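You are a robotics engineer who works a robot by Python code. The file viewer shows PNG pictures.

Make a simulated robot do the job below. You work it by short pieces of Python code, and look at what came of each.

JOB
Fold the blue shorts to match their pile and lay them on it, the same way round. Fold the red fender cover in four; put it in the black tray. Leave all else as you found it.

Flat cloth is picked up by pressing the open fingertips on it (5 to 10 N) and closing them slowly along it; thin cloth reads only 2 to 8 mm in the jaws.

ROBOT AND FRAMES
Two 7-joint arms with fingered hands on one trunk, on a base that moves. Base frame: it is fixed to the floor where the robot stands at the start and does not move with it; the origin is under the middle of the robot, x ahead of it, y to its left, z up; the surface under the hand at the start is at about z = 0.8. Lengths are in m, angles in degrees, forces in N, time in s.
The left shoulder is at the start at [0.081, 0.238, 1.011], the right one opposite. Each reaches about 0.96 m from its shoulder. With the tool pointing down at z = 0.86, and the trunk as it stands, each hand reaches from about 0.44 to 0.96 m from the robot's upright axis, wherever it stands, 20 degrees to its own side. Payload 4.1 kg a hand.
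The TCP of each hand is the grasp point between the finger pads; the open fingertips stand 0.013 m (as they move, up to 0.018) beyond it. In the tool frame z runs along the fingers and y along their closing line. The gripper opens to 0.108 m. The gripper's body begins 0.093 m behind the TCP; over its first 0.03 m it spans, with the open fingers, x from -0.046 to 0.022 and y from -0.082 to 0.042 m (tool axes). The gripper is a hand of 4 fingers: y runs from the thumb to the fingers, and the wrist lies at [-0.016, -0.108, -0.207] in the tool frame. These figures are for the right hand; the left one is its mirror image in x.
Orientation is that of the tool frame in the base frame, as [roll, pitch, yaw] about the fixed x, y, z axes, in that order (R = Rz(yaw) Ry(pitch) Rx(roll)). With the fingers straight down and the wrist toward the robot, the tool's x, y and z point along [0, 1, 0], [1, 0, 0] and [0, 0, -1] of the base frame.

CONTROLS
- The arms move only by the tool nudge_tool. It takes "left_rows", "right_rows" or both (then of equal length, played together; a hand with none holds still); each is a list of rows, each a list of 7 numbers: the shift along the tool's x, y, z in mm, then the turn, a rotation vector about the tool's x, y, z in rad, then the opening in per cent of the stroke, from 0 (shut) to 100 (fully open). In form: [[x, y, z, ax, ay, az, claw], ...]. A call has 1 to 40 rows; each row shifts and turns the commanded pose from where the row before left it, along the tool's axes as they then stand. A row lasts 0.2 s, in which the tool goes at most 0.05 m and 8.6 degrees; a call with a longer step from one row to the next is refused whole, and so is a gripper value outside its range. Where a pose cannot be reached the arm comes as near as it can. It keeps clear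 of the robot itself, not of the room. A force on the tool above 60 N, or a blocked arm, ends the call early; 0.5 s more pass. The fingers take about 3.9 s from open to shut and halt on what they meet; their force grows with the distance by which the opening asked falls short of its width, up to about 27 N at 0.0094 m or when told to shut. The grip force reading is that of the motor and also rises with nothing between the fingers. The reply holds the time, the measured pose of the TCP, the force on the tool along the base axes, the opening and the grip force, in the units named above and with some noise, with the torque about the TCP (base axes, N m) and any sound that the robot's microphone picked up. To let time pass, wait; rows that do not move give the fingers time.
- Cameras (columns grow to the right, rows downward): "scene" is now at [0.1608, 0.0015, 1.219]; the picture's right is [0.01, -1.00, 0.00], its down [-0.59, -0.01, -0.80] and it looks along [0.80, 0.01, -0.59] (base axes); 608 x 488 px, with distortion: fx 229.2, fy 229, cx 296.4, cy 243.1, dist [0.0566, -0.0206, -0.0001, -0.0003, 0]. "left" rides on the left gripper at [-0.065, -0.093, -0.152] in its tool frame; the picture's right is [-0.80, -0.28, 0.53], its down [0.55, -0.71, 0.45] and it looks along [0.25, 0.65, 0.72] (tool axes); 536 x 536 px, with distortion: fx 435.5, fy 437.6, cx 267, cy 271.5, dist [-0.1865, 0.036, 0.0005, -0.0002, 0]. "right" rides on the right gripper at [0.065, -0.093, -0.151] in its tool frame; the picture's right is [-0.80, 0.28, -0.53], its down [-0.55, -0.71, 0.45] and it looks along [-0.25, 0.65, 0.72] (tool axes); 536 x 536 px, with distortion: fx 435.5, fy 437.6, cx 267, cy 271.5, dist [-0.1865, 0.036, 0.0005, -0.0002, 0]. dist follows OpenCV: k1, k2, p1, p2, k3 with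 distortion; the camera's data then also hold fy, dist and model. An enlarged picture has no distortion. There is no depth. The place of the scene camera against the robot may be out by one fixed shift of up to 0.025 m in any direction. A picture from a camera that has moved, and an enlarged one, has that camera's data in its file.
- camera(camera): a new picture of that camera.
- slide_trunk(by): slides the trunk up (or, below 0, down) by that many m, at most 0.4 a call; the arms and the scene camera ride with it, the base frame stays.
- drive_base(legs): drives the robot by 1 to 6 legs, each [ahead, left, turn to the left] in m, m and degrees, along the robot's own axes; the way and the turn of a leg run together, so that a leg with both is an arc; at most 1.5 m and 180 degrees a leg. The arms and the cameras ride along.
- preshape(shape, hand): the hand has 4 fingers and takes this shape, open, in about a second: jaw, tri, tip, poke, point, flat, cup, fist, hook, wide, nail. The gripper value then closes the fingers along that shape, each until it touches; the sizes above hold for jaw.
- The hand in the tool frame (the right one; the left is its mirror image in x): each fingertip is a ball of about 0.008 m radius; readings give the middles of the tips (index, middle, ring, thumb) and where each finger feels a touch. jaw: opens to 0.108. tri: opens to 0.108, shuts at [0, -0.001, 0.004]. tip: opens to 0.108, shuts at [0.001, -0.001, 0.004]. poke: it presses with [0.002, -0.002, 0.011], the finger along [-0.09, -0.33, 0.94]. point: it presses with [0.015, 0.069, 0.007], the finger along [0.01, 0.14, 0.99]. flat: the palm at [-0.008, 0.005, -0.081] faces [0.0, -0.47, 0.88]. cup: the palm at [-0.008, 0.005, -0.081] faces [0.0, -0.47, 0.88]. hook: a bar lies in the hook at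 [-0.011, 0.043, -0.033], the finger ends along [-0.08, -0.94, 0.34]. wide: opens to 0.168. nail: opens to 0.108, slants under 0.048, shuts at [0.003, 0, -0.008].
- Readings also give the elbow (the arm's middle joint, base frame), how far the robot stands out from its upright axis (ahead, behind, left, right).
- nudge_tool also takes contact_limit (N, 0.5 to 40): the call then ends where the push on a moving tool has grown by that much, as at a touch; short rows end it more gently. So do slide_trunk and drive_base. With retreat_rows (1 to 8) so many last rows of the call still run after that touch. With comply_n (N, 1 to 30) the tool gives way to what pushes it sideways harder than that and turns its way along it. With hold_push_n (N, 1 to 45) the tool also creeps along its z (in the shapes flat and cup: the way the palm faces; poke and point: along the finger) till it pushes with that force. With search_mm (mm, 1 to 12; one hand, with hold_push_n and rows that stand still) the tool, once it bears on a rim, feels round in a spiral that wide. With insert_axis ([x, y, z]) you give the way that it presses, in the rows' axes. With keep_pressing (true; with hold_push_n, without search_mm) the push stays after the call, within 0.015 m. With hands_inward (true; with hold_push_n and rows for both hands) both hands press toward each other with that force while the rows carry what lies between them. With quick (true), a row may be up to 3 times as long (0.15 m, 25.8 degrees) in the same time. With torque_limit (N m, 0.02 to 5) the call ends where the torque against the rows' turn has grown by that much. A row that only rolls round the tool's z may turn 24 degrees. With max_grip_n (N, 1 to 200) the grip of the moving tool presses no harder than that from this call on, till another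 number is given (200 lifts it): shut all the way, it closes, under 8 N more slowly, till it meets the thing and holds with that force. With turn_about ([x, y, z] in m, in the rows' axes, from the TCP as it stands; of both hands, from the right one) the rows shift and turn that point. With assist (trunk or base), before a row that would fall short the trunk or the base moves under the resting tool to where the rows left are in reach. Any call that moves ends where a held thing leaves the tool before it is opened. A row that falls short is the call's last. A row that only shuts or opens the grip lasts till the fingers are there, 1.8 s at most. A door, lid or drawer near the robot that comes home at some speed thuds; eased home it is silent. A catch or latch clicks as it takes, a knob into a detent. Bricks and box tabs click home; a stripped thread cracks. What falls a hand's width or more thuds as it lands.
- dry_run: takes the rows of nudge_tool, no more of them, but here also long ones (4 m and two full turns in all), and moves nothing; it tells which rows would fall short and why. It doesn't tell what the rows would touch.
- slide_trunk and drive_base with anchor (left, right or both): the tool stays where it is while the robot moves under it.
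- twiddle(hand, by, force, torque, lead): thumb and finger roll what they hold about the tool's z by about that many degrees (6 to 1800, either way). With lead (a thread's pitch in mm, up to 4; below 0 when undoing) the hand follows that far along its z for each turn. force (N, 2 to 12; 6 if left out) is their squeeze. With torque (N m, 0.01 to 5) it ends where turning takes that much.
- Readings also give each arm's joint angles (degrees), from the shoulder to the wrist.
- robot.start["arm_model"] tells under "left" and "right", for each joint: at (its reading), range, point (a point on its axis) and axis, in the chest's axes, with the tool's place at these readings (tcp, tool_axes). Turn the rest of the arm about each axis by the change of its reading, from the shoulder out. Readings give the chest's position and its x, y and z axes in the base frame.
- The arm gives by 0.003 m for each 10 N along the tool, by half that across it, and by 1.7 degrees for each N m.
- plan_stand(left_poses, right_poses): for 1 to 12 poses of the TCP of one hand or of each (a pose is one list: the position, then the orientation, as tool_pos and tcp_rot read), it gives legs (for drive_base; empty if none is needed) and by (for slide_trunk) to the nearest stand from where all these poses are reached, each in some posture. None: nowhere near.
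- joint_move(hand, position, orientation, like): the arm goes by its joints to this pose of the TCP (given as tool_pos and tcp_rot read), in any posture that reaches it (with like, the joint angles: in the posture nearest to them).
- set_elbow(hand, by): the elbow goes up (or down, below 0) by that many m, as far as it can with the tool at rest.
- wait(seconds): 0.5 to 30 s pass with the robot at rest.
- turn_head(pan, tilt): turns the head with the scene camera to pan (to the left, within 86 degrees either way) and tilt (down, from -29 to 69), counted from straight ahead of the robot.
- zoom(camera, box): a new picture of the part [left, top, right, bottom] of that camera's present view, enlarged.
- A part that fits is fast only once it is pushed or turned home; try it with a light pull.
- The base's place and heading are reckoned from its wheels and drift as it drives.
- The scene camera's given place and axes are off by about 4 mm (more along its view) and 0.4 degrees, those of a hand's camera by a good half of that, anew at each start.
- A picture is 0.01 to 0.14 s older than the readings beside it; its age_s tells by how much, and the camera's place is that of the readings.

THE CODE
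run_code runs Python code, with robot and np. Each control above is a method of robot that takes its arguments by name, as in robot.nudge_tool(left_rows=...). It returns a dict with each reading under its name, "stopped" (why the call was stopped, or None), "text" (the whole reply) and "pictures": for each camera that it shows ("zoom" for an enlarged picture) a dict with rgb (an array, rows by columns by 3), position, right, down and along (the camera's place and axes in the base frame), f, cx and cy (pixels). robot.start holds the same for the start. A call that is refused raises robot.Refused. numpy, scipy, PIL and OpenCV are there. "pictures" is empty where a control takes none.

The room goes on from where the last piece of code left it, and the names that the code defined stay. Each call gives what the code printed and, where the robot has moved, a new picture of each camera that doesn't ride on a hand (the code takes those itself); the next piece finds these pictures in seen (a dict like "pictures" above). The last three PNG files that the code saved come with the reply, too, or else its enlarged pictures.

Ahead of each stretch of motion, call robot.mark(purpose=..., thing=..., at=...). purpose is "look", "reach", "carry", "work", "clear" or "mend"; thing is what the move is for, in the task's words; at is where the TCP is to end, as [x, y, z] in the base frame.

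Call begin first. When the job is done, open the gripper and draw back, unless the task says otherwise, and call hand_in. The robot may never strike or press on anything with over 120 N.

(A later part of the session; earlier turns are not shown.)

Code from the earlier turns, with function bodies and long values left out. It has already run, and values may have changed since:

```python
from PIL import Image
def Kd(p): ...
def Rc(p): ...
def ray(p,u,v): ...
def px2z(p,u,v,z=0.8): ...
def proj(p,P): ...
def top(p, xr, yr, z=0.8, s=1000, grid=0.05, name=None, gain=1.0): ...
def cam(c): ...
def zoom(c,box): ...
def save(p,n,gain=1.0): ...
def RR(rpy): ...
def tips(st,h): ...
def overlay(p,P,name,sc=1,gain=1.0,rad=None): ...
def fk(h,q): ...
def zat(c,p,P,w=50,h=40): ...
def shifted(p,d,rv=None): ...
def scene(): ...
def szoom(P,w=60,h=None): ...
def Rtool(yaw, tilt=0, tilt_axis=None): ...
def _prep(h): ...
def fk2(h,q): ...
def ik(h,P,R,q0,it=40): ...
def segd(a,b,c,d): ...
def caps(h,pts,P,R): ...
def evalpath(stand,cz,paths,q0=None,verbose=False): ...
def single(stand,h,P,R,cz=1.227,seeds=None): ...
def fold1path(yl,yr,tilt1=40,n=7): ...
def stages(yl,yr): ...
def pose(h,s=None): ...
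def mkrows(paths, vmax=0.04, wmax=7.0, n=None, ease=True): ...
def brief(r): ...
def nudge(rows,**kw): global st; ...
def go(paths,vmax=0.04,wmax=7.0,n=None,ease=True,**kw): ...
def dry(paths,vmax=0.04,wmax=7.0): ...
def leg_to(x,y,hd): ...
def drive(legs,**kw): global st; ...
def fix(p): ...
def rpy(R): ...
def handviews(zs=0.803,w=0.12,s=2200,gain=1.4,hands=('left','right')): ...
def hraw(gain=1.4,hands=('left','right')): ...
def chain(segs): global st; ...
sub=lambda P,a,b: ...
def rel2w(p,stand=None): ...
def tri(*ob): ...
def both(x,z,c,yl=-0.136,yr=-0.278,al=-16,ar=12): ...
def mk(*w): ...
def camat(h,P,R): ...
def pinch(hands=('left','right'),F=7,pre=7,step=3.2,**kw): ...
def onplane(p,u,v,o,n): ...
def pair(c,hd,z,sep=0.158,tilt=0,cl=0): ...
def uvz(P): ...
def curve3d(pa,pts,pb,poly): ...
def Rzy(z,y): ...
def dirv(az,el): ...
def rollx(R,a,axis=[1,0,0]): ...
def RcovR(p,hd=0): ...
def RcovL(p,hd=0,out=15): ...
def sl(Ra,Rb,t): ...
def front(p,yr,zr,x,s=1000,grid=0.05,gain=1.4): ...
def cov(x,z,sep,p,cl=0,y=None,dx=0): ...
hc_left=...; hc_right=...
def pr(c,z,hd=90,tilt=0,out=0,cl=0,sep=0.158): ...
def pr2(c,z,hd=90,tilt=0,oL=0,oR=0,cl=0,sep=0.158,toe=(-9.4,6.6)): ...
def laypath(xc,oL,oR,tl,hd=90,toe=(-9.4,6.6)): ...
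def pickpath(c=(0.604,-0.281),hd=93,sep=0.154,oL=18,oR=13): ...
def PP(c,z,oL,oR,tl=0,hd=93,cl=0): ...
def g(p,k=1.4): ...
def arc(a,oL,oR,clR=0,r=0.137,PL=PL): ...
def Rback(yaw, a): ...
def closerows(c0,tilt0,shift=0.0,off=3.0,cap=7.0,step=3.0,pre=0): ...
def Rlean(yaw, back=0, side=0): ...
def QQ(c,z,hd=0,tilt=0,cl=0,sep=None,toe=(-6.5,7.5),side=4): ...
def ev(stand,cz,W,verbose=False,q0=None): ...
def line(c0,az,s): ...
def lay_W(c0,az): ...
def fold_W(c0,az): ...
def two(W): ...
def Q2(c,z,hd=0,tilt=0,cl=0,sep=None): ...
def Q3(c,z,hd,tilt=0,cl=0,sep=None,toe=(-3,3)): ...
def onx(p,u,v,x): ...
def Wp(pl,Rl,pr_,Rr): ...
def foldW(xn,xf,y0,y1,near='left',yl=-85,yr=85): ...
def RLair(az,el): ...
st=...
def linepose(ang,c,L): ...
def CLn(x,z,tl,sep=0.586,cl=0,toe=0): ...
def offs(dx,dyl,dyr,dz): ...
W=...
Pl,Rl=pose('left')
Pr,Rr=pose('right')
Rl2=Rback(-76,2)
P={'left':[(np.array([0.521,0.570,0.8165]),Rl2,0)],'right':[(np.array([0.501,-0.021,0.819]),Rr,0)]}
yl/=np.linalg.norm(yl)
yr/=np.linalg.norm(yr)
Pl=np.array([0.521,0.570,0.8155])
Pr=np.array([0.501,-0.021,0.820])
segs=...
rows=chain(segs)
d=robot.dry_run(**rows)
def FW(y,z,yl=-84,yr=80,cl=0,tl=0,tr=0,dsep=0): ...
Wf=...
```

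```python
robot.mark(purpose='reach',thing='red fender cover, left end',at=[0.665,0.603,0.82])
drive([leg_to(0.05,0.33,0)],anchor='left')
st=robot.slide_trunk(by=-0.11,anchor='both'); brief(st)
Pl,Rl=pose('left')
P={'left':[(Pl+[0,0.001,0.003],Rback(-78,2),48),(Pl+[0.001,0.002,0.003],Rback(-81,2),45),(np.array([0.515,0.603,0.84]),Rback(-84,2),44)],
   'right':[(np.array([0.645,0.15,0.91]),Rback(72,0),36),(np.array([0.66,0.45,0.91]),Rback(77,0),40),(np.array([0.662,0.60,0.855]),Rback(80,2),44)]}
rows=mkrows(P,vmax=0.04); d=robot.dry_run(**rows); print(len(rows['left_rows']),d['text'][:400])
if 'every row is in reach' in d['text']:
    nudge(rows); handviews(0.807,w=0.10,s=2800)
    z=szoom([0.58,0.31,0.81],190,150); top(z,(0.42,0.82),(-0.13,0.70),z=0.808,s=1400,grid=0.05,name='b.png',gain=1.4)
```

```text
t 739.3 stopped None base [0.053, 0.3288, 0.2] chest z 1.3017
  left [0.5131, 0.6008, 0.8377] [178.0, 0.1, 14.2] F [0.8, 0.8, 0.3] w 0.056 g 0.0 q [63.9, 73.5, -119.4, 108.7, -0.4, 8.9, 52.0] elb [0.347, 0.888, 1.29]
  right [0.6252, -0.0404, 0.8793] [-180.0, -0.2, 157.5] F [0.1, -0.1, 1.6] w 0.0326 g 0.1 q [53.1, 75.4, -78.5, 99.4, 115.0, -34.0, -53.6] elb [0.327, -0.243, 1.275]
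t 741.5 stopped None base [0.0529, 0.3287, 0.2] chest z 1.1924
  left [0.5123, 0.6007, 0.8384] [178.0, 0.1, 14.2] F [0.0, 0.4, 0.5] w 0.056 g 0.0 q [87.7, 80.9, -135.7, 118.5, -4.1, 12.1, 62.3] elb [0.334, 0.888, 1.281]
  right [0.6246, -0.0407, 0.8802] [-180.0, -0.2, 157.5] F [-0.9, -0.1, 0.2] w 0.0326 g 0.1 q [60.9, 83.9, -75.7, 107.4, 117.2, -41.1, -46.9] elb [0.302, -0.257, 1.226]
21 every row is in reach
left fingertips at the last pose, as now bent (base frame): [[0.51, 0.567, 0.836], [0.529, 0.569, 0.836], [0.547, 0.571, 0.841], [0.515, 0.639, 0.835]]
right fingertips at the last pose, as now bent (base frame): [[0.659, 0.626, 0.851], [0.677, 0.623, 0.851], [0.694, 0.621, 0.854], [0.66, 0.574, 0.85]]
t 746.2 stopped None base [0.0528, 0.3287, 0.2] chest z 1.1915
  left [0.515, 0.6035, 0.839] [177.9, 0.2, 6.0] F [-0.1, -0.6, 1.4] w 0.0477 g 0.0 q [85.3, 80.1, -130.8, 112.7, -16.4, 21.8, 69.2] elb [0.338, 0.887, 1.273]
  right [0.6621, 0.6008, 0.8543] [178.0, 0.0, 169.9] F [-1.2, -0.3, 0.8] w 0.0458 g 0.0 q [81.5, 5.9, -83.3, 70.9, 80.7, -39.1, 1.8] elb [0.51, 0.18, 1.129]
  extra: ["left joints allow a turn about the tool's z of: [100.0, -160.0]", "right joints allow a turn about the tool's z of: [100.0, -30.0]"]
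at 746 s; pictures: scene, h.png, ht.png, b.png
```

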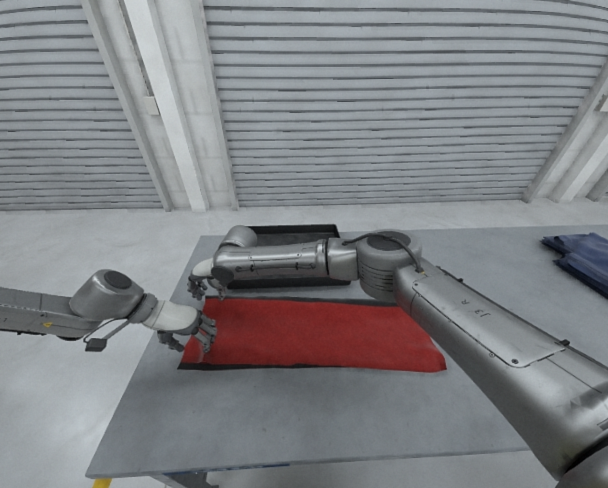

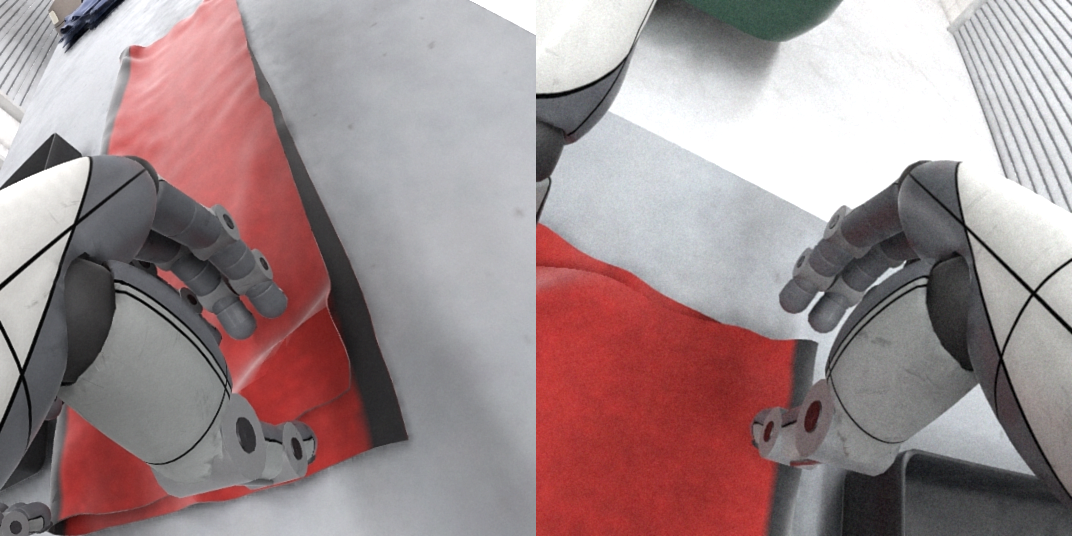

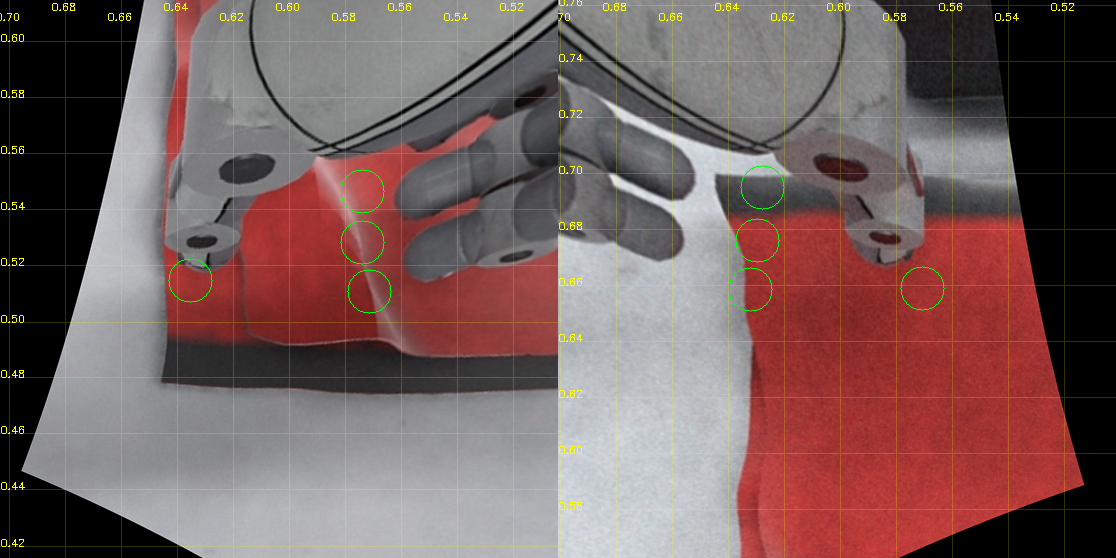

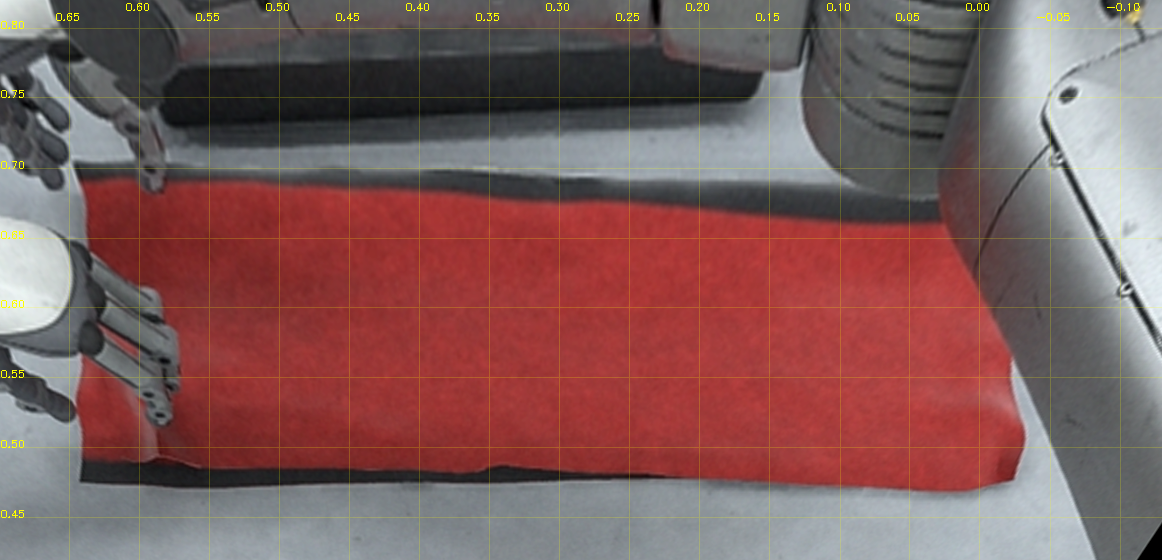

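```python
P={'left':[(np.array([0.512,0.603,0.821]),Rback(-84,2),45)],'right':[(np.array([0.664,0.607,0.823]),Rback(82,1),45)]}
go(P,n=4)
robot.mark(purpose='work',thing='red fender cover, second fold',at=[0.661,0.586,0.814])
rl=closerows(45,2,0.018,off=2.0,cap=5,step=3,pre=7); rr=closerows(45,1,-0.018,off=1.0,cap=4,step=3,pre=7)
nudge({'left_rows':rl,'right_rows':rr},hold_push_n=8,max_grip_n=20)
print(st['left_fingertips'],st['right_fingertips'])
zl=zoom('left',[190,240,450,500]); zr=zoom('right',[86,240,346,500])
Image.fromarray(np.hstack([g(zl,1.4),g(zr,1.5)])).save('a.png'); hraw()
zd=szoom([0.52,0.59,0.82],36,29); save(zd,'c.png',1.6)
```

```text
rows 4
t 748.0 stopped None base [0.0528, 0.3287, 0.2] chest z 1.1916
  left [0.5123, 0.6034, 0.8211] [177.8, -0.2, 6.0] F [-0.5, -0.7, 0.8] w 0.0486 g 0.0 q [81.5, 79.3, -128.8, 112.2, -15.6, 20.1, 66.8] elb [0.34, 0.888, 1.258]
  right [0.6648, 0.606, 0.8234] [179.2, -0.1, 172.0] F [-0.7, -0.6, 0.1] w 0.0467 g 0.0 q [80.4, 2.0, -84.0, 63.6, 85.8, -38.9, -6.8] elb [0.501, 0.202, 1.115]
  extra: ["left joints allow a turn about the tool's z of: [90.0, -160.0]", "right joints allow a turn about the tool's z of: [0.0, -20.0]"]
t 753.3 stopped None base [0.0528, 0.3287, 0.2] chest z 1.1916
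  left [0.5144, 0.585, 0.8122] [175.0, -0.1, 6.0] F [0.7, 1.7, 7.1] w 0.0099 g 19.6 q [76.4, 77.9, -123.9, 111.7, -12.9, 19.6, 64.0] elb [0.345, 0.888, 1.238]
  right [0.6617, 0.59, 0.8127] [176.1, -0.1, 172.4] F [-2.6, 1.2, 9.6] w 0.0096 g 20.1 q [77.2, 5.6, -84.1, 68.6, 82.7, -35.5, -6.1] elb [0.505, 0.173, 1.101]
  extra: ['left_mean force: [0.17, 2.24, 8.08]', 'right_mean force: [-1.69, 1.46, 9.13]', "left joints allow a turn about the tool's z of: [100.0, -150.0]", "right joints allow a turn about the tool's z of: [0.0, -30.0]"]
[[-0.0084, 0.0108, 0.0044], [0.0093, 0.0128, 0.0036], [0.0272, 0.0076, 0.001], [-0.0027, -0.0052, 0.0016]] [[0.0091, 0.0127, 0.0045], [-0.0098, 0.0125, 0.0043], [-0.0275, 0.0086, 0.0002], [0.0012, -0.0018, 0.0]]
at 753 s; pictures: scene, a.png, h.png, c.png
```

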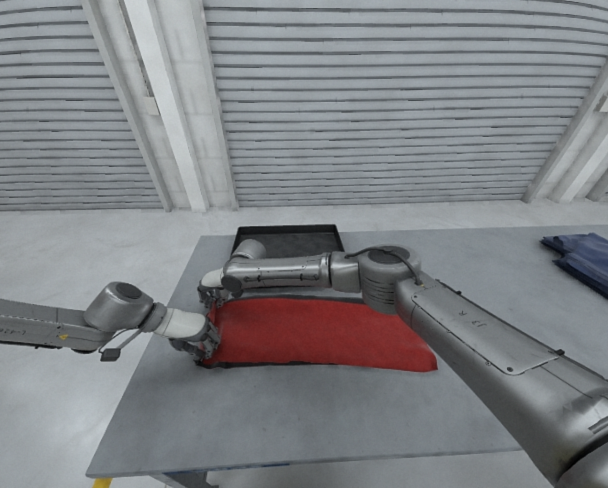

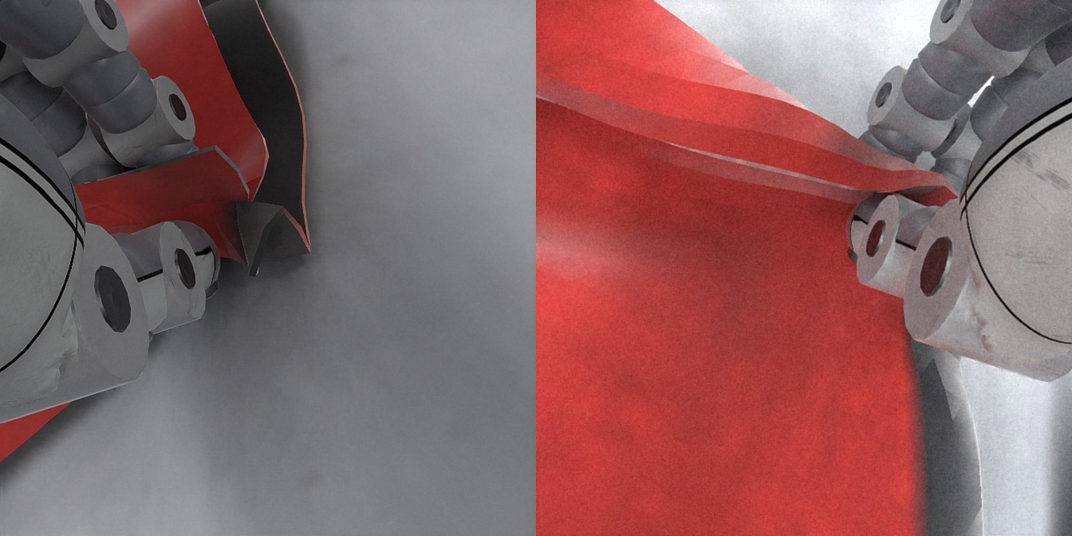

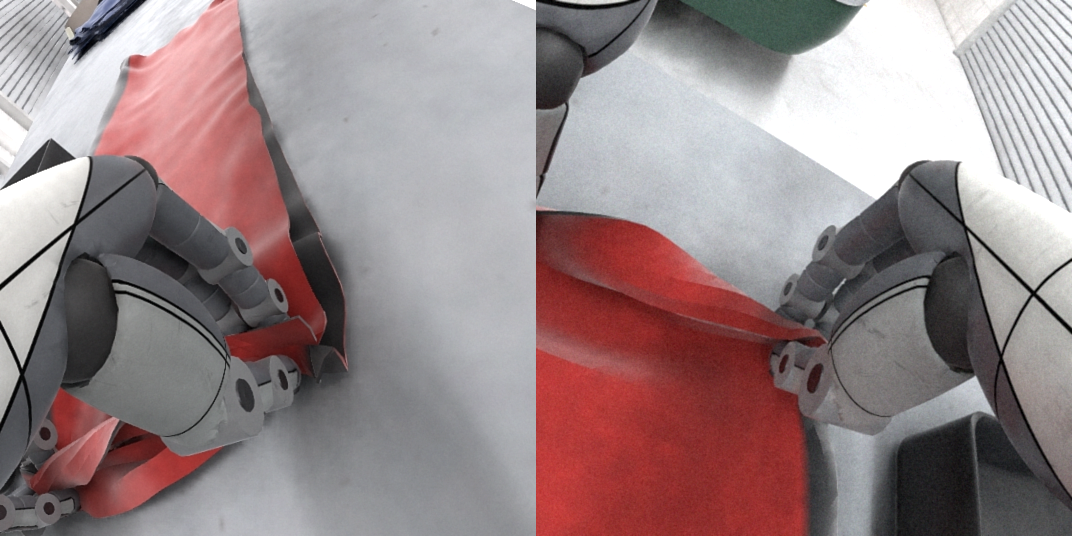

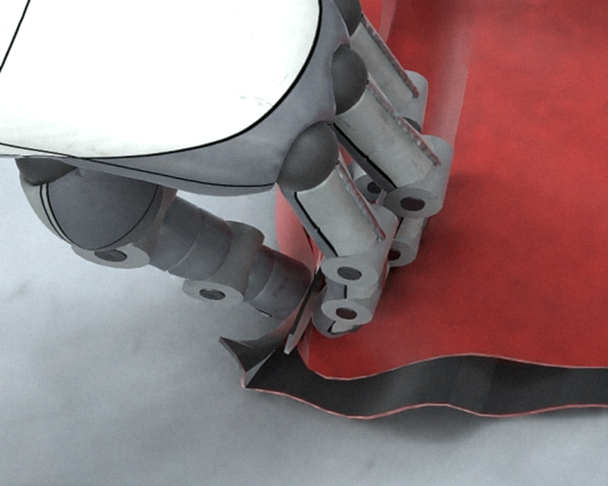

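```python
def FW(y,z,tl=5,tr=4,cl=0,dx=0,dsep=0,yl=-85,yr=83,dy=0.004):
    t=(0.585-y)/0.55
    return ((np.array([0.5144-0.006*t+dx-dsep/2,y-dy/2,z]),Rback(yl,tl),cl),(np.array([0.6617-0.006*t+dx+dsep/2,y+dy/2,z]),Rback(yr,tr),cl))
W=[FW(0.575,0.86),FW(0.53,0.935,dsep=0.003),FW(0.45,0.995,dsep=0.003),FW(0.37,1.01,dsep=0.003)]
rows=mkrows(two(W),vmax=0.018); d=robot.dry_run(**rows); print(len(rows['left_rows']),d['text'][:300])
if 'every row is in reach' in d['text']:
    robot.mark(purpose='work',thing='red fender cover, second fold',at=[0.656,0.05,0.83])
    nudge(rows); hraw()
    z=szoom([0.58,0.22,0.88],150,120); Image.fromarray(g(z,1.5)).resize((1216,976),Image.BICUBIC).save('a.png')
```

```text
23 every row is in reach
left fingertips at the last pose, as now bent (base frame): [[0.502, 0.356, 1.003], [0.521, 0.355, 1.004], [0.537, 0.362, 1.006], [0.507, 0.372, 1.005]]
right fingertips at the last pose, as now bent (base frame): [[0.652, 0.386, 1.004], [0.671, 0.383, 1.004], [0.687, 0.377, 1.
t 758.7 stopped None base [0.0528, 0.3287, 0.2] chest z 1.1918
  left [0.5097, 0.3672, 1.0066] [175.0, -0.1, 4.8] F [0.8, 1.1, 1.2] w 0.0042 g 19.5 q [113.5, 60.2, -128.4, 124.5, -20.2, 10.1, 108.8] elb [0.423, 0.76, 1.388]
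  right [0.6595, 0.3712, 1.0074] [176.3, -0.1, 172.8] F [-2.5, 0.2, 0.6] w 0.0064 g 19.8 q [83.5, 44.2, -73.3, 106.4, 95.3, -47.4, -5.7] elb [0.498, -0.056, 1.223]
  extra: ["left joints allow a turn about the tool's z of: [100.0, -50.0]", "right joints allow a turn about the tool's z of: [110.0, -170.0]"]
at 759 s; pictures: scene, h.png, a.png
```

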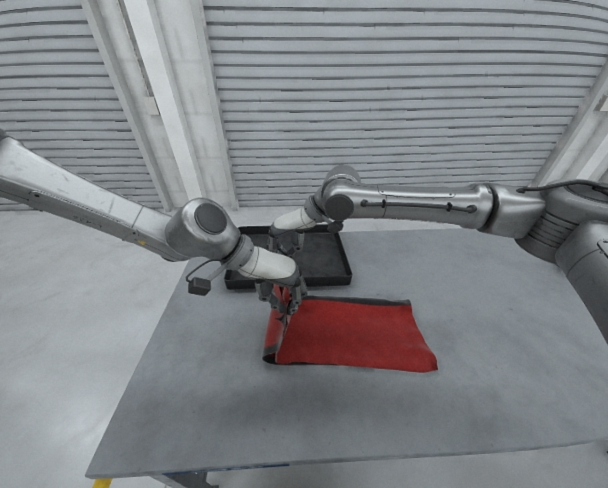

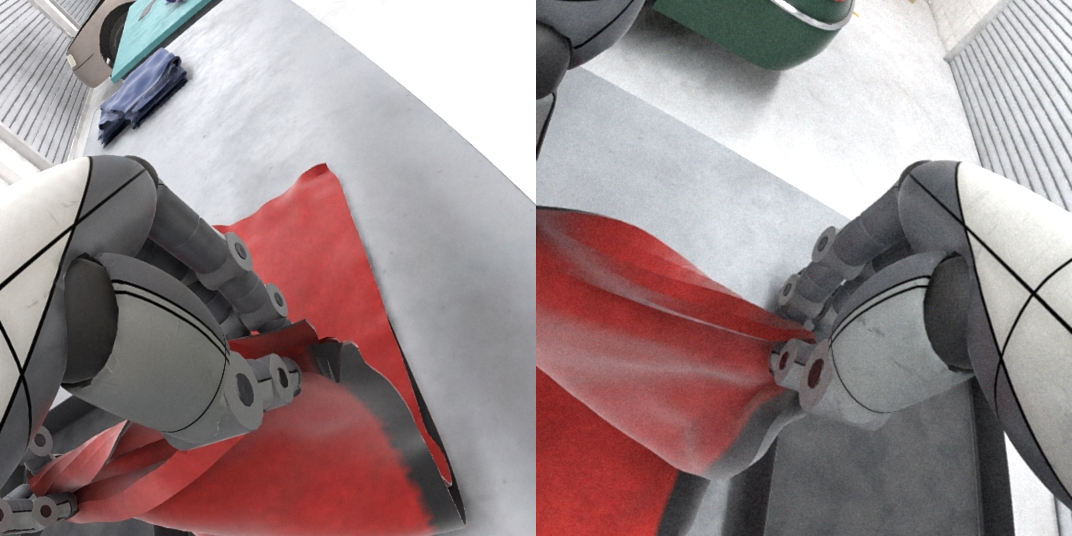

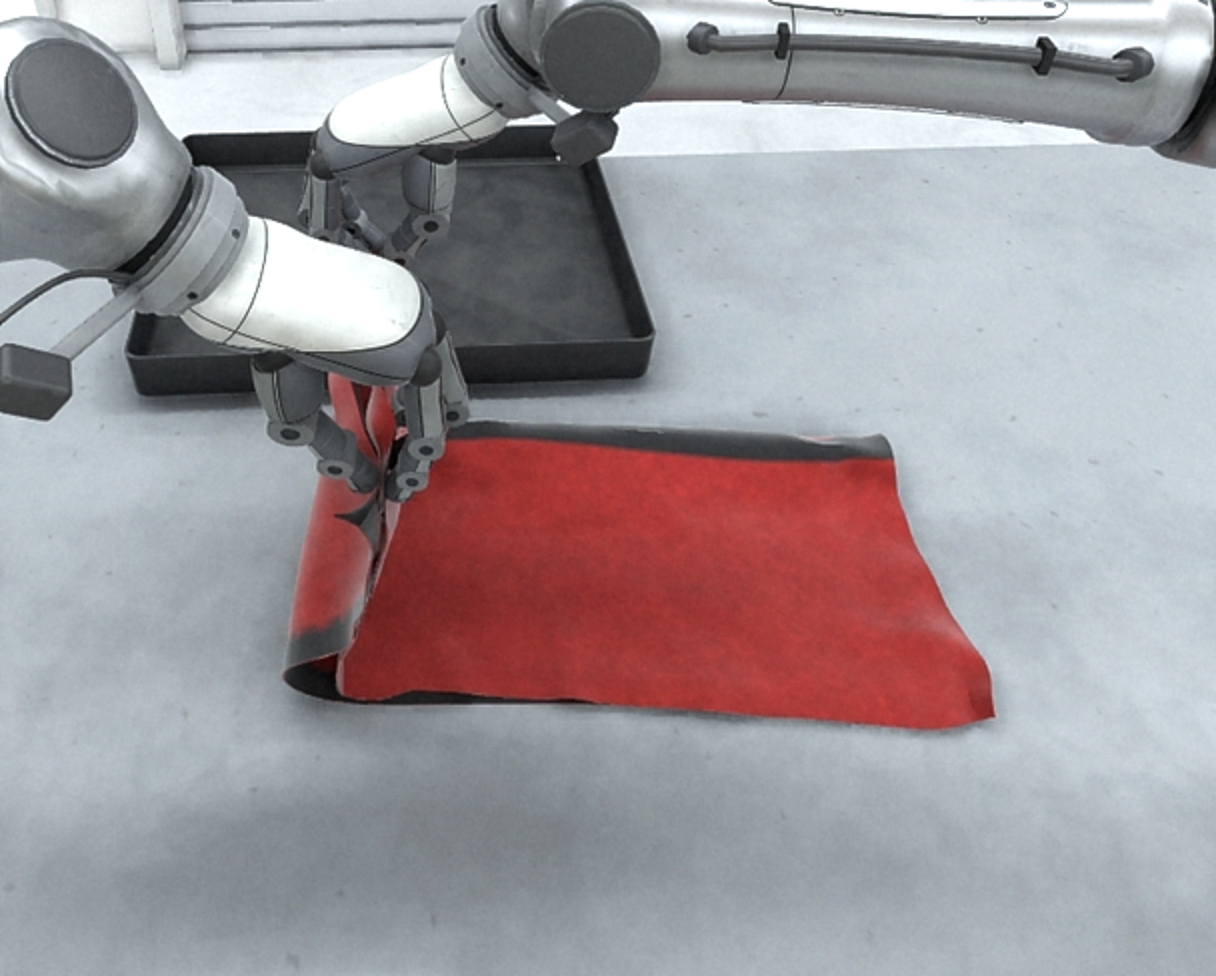

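```python
for nm,(u,v,zz) in dict(nearR=(995,716,0.812),nearEdge=(940,729,0.806),farR=(888,437,0.82),farEdge=(760,432,0.815),midEnd=(915,545,0.808),nearMid=(600,703,0.804),crease_mid=(480,421,0.815)).items(): print(nm,px2z(z,u/2,v/2,zz).round(3))
print(tri((z,995/2,716/2),(hc_left,326,164)))
zl=zoom('left',[220,280,420,480]); save(zl,'l.png',1.7)
```

```text
nearR [ 0.472 -0.     0.812]
nearEdge [0.467 0.033 0.806]
farR [ 0.674 -0.01   0.82 ]
farEdge [0.683 0.084 0.815]
midEnd [ 0.59  -0.001  0.808]
nearMid [0.483 0.236 0.804]
crease_mid [0.694 0.301 0.815]
(array([ 0.4763, -0.0041,  0.8072]), [1.6, 1.4])
at 759 s; pictures: l.png
```

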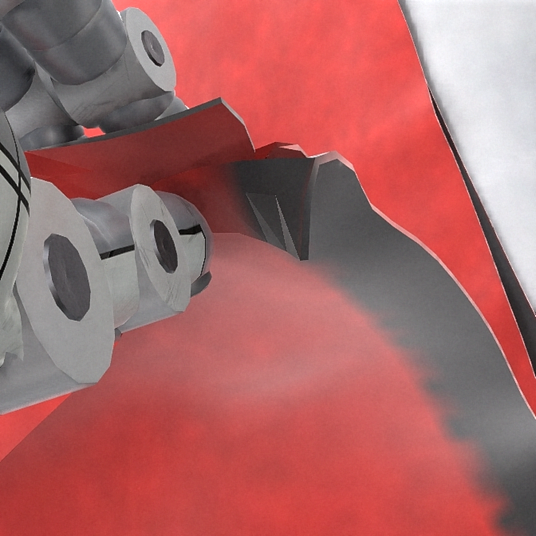

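```python
def FP(xl,yl_,xr,yr_,z,tl,tr,cl=0,yl=-85,yr=85): return ((np.array([xl,yl_,z]),Rback(yl,tl),cl),(np.array([xr,yr_,z]),Rback(yr,tr),cl))
W=[FP(0.508,0.29,0.657,0.295,0.985,2,8),FP(0.506,0.195,0.654,0.20,0.93,-3,12),FP(0.504,0.11,0.651,0.115,0.878,-8,16),FP(0.503,0.046,0.649,0.051,0.838,-10,18)]
rows=mkrows(two(W),vmax=0.018); d=robot.dry_run(**rows); print(len(rows['left_rows']),d['text'][:400])
if 'every row is in reach' in d['text']:
    nudge(rows); hraw()
    z=szoom([0.58,0.16,0.83],120,96); Image.fromarray(g(z,1.5)).resize((1216,976),Image.BICUBIC).save('a.png')
    top(z,(0.42,0.76),(-0.10,0.42),z=0.815,s=1800,grid=0.05,name='b.png',gain=1.4)
```

```text
26 every row is in reach
left fingertips at the last pose, as now bent (base frame): [[0.497, 0.036, 0.83], [0.515, 0.037, 0.831], [0.532, 0.043, 0.835], [0.502, 0.052, 0.836]]
right fingertips at the last pose, as now bent (base frame): [[0.641, 0.066, 0.838], [0.66, 0.062, 0.839], [0.677, 0.056, 0.84], [0.647, 0.051, 0.838]]
t 767.3 stopped None base [0.0528, 0.3287, 0.2] chest z 1.1924
  left [0.5045, 0.0467, 0.8375] [-170.1, -0.2, 5.2] F [0.0, 0.9, 0.2] w 0.0042 g 19.3 q [94.2, 3.0, -99.9, 91.6, 72.4, -38.2, 32.6] elb [0.508, 0.435, 1.198]
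  right [0.6492, 0.0513, 0.838] [162.3, 0.1, 174.8] F [-1.0, 0.5, 0.9] w 0.0058 g 20.2 q [44.9, 66.6, -52.9, 92.1, 129.4, -54.7, -74.0] elb [0.341, -0.224, 1.11]
  extra: ["left joints allow a turn about the tool's z of: [60.0, -70.0]", "right joints allow a turn about the tool's z of: [30.0, -130.0]"]
at 767 s; pictures: scene, h.png, a.png, b.png
```

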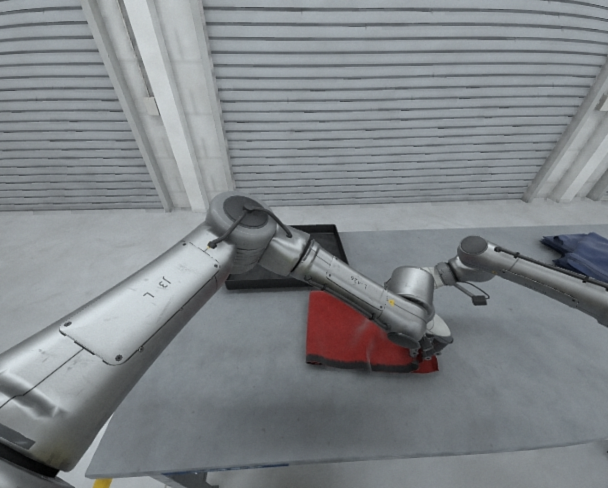

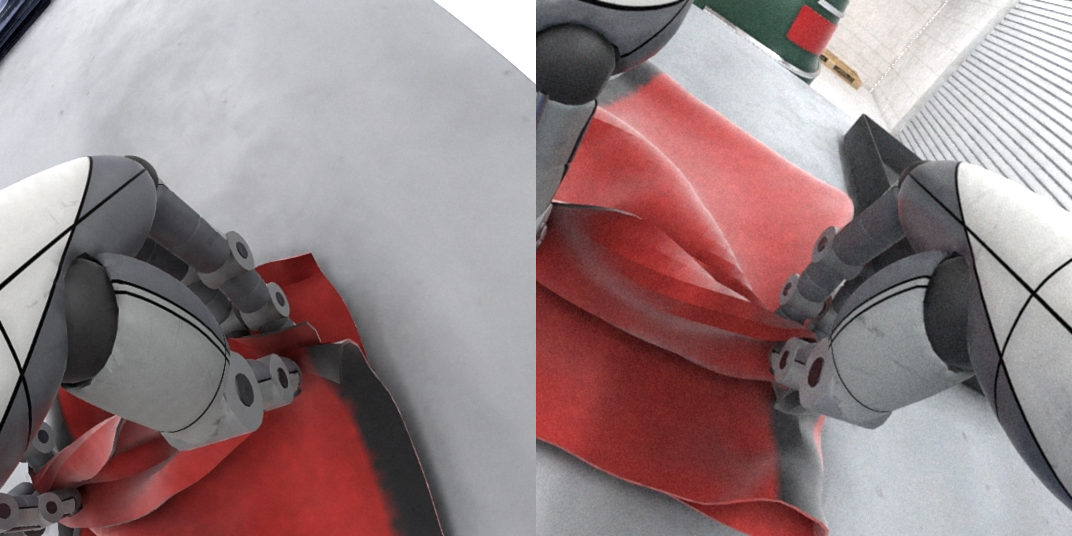

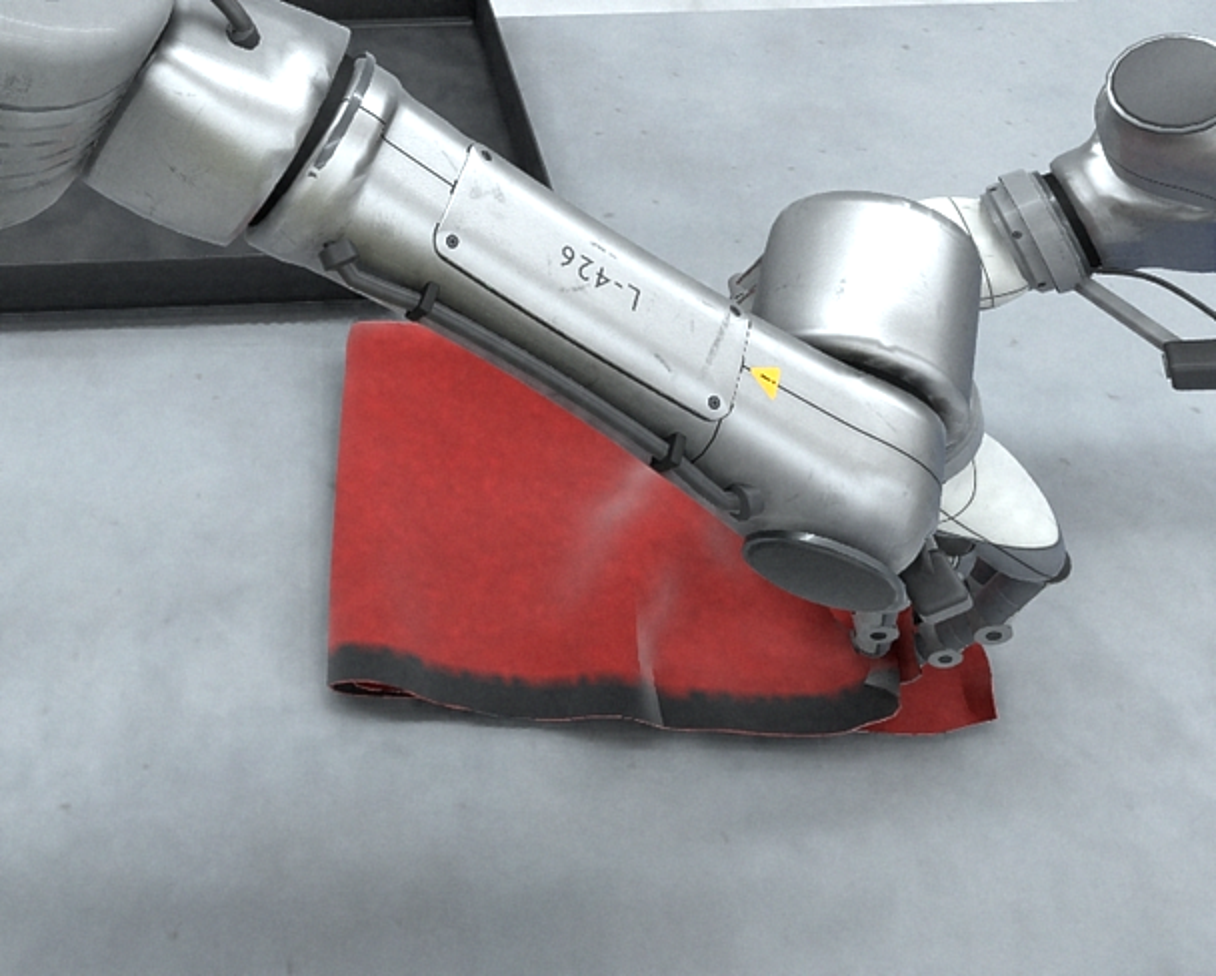

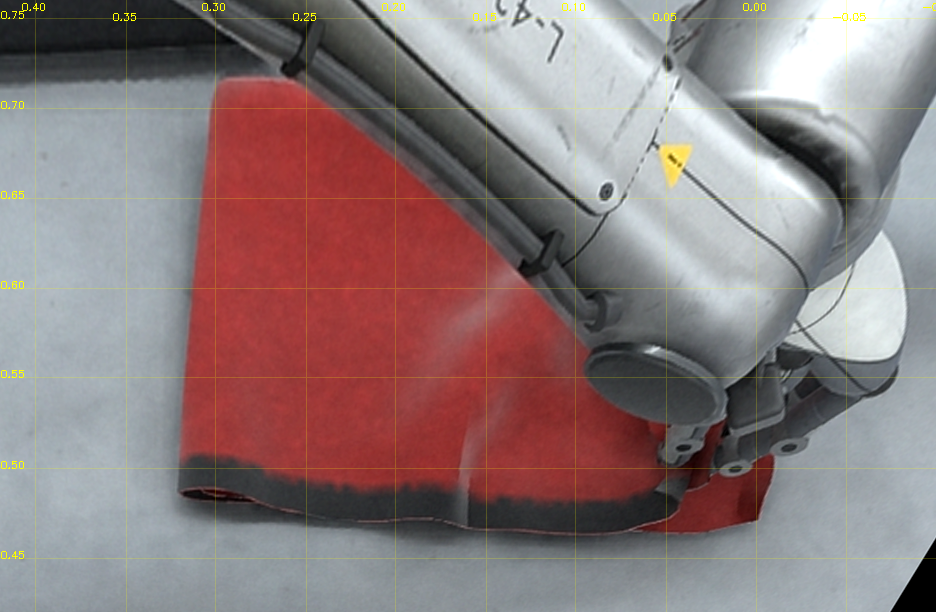

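```python
segs=[(two([FP(0.504,0.043,0.649,0.048,0.831,-6,12,cl=6),FP(0.504,0.040,0.649,0.045,0.831,0,4,cl=32)]),dict(n=9,ease=False)),
      (two([FP(0.503,0.005,0.648,0.01,0.830,4,-2,cl=32),FP(0.502,-0.036,0.647,-0.034,0.831,4,-2,cl=32)]),dict(n=8,ease=False)),
      ({'left':[(np.array([0.505,-0.04,0.875]),Rback(-80,3),34),(np.array([0.55,0.10,0.93]),Rback(-55,2),42),(np.array([0.64,0.30,0.93]),Rback(-15,0),50)],
        'right':[(np.array([0.648,-0.042,0.875]),Rback(78,0),34),(np.array([0.655,-0.05,0.92]),Rback(48,0),42),(np.array([0.655,0.0,0.93]),Rback(10,0),50)]},dict(vmax=0.035,wmax=6.5))]
rows=chain(segs); d=robot.dry_run(**rows); print(len(rows['left_rows']),d['text'][:400])
if 'every row is in reach' in d['text']:
    a={k:v[:17] for k,v in rows.items()}; b={k:v[17:] for k,v in rows.items()}
    robot.mark(purpose='clear',thing='red fender cover',at=[0.647,-0.034,0.831])
    nudge(a)
    robot.mark(purpose='reach',thing='red fender cover, crease corners',at=[0.655,0.03,0.83])
    nudge(b); hraw()
    z=szoom([0.58,0.16,0.83],120,96); Image.fromarray(g(z,1.5)).resize((1216,976),Image.BICUBIC).save('a.png')
    top(z,(0.42,0.76),(-0.10,0.42),z=0.815,s=1800,grid=0.05,name='b.png',gain=1.4)
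```

```text
33 every row is in reach
left fingertips at the last pose, as now bent (base frame): [[0.647, 0.288, 0.926], [0.653, 0.306, 0.926], [0.653, 0.324, 0.929], [0.634, 0.299, 0.928]]
right fingertips at the last pose, as now bent (base frame): [[0.666, 0.011, 0.926], [0.667, -0.008, 0.926], [0.666, -0.026, 0.93], [0.653, 0.002, 0.93]]
t 771.3 stopped None base [0.0529, 0.3287, 0.2] chest z 1.1909
  left [0.502, -0.0359, 0.83] [176.4, 0.2, 5.0] F [-0.6, 0.9, 0.3] w 0.0326 g 0.1 q [87.2, -3.2, -97.8, 81.9, 59.2, -29.4, 36.7] elb [0.492, 0.412, 1.142]
  right [0.6471, -0.0337, 0.8308] [-178.5, 0.1, 174.9] F [-0.3, 0.8, 0.2] w 0.0333 g 0.1 q [51.9, 71.8, -62.4, 94.1, 115.7, -58.0, -65.1] elb [0.341, -0.233, 1.153]
  extra: ["left joints allow a turn about the tool's z of: [10.0, -60.0]", "right joints allow a turn about the tool's z of: [70.0, -140.0]"]
t 774.9 stopped None base [0.0528, 0.3287, 0.2] chest z 1.1922
  left [0.6406, 0.2997, 0.9297] [180.0, 0.0, 74.9] F [-0.3, 0.6, 0.6] w 0.0525 g 0.0 q [80.5, 38.1, -88.2, 120.1, 40.4, -75.3, 93.8] elb [0.509, 0.682, 1.183]
  right [0.6549, -0.0001, 0.9295] [179.9, -0.4, 99.9] F [-1.1, -0.5, 0.4] w 0.0518 g 0.0 q [50.9, 81.6, -65.9, 125.5, 46.3, -52.5, 62.0] elb [0.296, -0.26, 1.192]
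  extra: ["left joints allow a turn about the tool's z of: [60.0, -90.0]", "right joints allow a turn about the tool's z of: [110.0, -220.0]"]
at 775 s; pictures: scene, h.png, a.png, b.png
```

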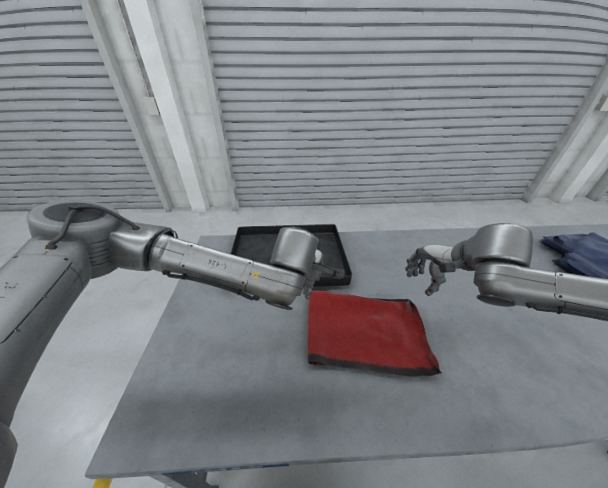

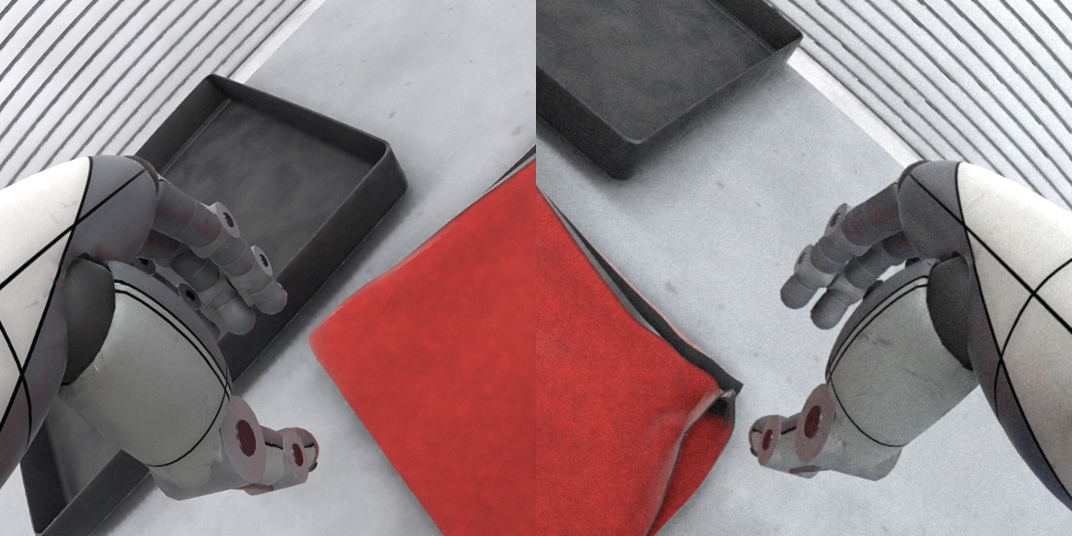

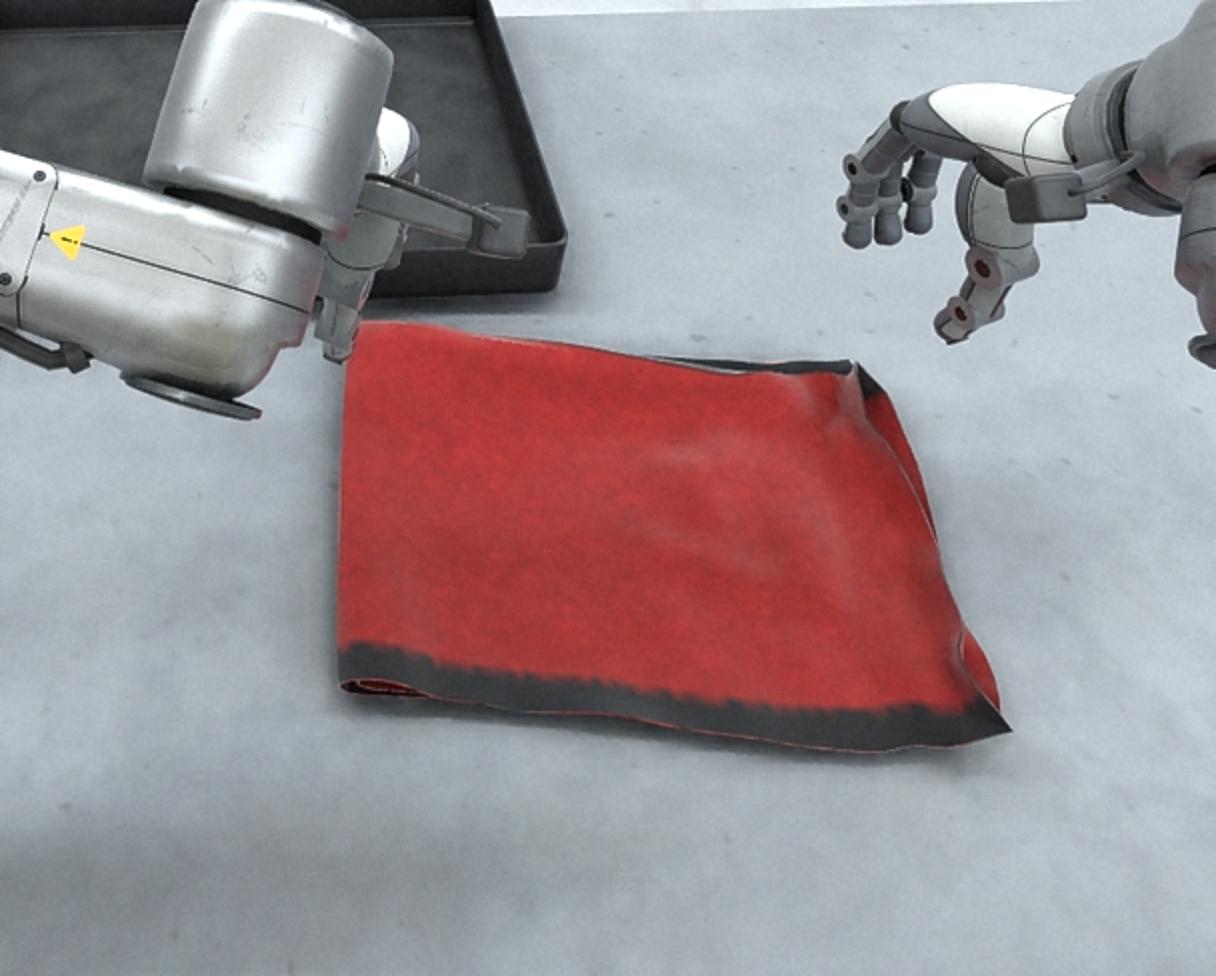

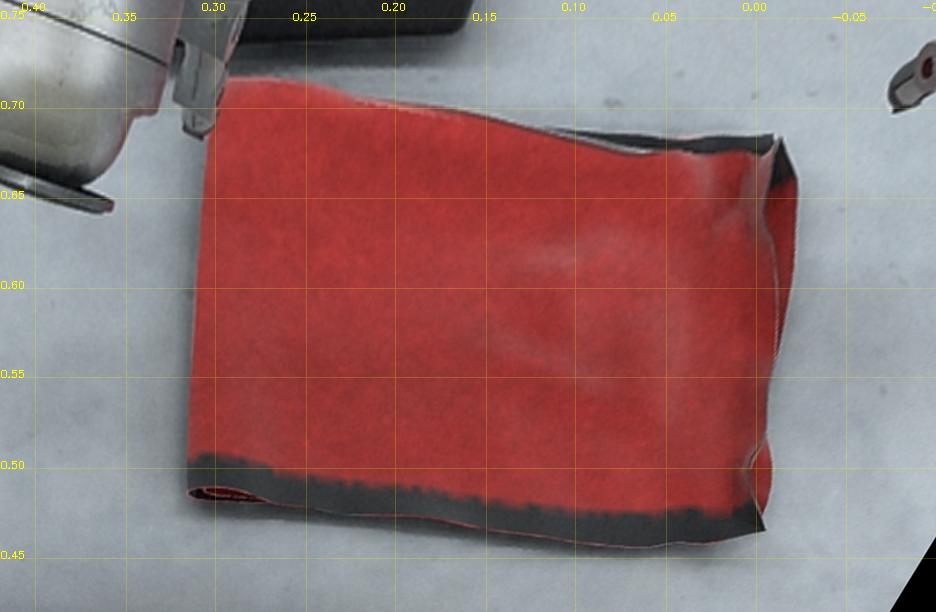

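```python
zl=zoom('left',[270,220,470,420]); zr=zoom('right',[60,290,260,490])
Image.fromarray(np.hstack([g(zl,1.5),g(zr,1.6)])).save('l.png')
print('vertex',tri((hc_left,310,338),(z,351/2,324/2)))
print('top crease end',tri((hc_right,736-536,391),(z,857/2,363/2)))
for zz in (0.81,0.825,0.84): print(zz,'far edge L',px2z(hc_left,350,299,zz).round(3),'far edge R',px2z(hc_right,700-536,349,zz).round(3),'bottom crease end',px2z(hc_right,743-536,386,zz).round(3))
print('tray foot',px2z(hc_left,255,368,0.8).round(3),px2z(hc_left,400,197,0.8).round(3),'rim',px2z(hc_left,388,148,0.858).round(3),px2z(hc_left,290,270,0.858).round(3))
```

```text
vertex (array([0.7185, 0.2982, 0.8063]), [1.6, 1.0])
top crease end (array([ 0.6767, -0.0087,  0.8221]), [2.1, 1.2])
0.81 far edge L [0.714 0.255 0.81 ] far edge R [0.691 0.027 0.81 ] bottom crease end [ 0.69  -0.013  0.81 ]
0.825 far edge L [0.704 0.256 0.825] far edge R [0.683 0.028 0.825] bottom crease end [ 0.682 -0.009  0.825]
0.84 far edge L [0.694 0.256 0.84 ] far edge R [0.675 0.029 0.84 ] bottom crease end [ 0.675 -0.006  0.84 ]
tray foot [0.738 0.348 0.8  ] [0.755 0.166 0.8  ] rim [0.748 0.16  0.858] [0.734 0.271 0.858]
at 775 s; pictures: l.png
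```

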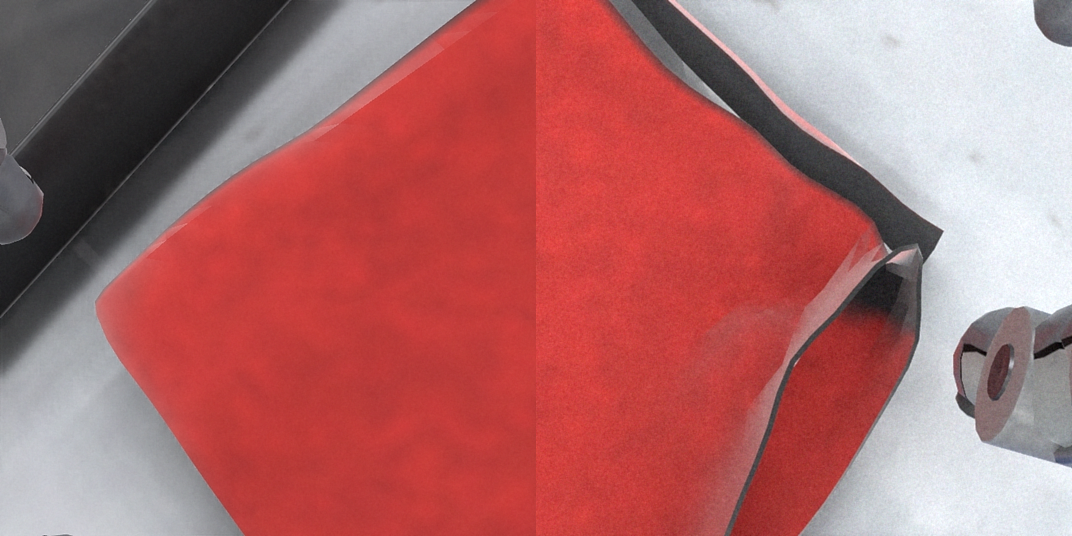

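```python
P={'left':[(np.array([0.668,0.286,0.885]),Rback(-4,5),46),(np.array([0.678,0.284,0.845]),Rback(0,5),46)],
   'right':[(np.array([0.667,0.018,0.885]),Rback(0,-4),46),(np.array([0.672,0.024,0.845]),Rback(-3,-6),46)]}
rows=mkrows(P,vmax=0.016); d=robot.dry_run(**rows); print(len(rows['left_rows']),d['text'][:400])
if 'every row is in reach' in d['text']:
    robot.mark(purpose='reach',thing='red fender cover, crease corners',at=[0.672,0.024,0.82])
    nudge(rows); handviews(0.822,w=0.08,s=3500)
```

```text
9 every row is in reach
left fingertips at the last pose, as now bent (base frame): [[0.712, 0.275, 0.843], [0.712, 0.293, 0.844], [0.712, 0.312, 0.848], [0.643, 0.287, 0.839]]
right fingertips at the last pose, as now bent (base frame): [[0.706, 0.031, 0.838], [0.705, 0.012, 0.837], [0.705, -0.006, 0.842], [0.637, 0.022, 0.846]]
t 777.0 stopped None base [0.0528, 0.3287, 0.2] chest z 1.1913
  left [0.6777, 0.2846, 0.8454] [175.3, -0.5, 89.9] F [-0.8, 1.2, 0.7] w 0.0496 g 0.0 q [73.9, 27.7, -92.9, 106.3, 29.1, -81.1, 106.7] elb [0.511, 0.631, 1.115]
  right [0.6723, 0.024, 0.8447] [-174.2, -0.1, 87.4] F [-0.3, -1.5, 0.8] w 0.0499 g 0.0 q [49.7, 68.7, -69.9, 116.9, 40.2, -62.6, 74.3] elb [0.346, -0.226, 1.128]
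  extra: ["left joints allow a turn about the tool's z of: [240.0, -80.0]", "right joints allow a turn about the tool's z of: [110.0, -220.0]"]
at 777 s; pictures: scene, h.png, ht.png
```

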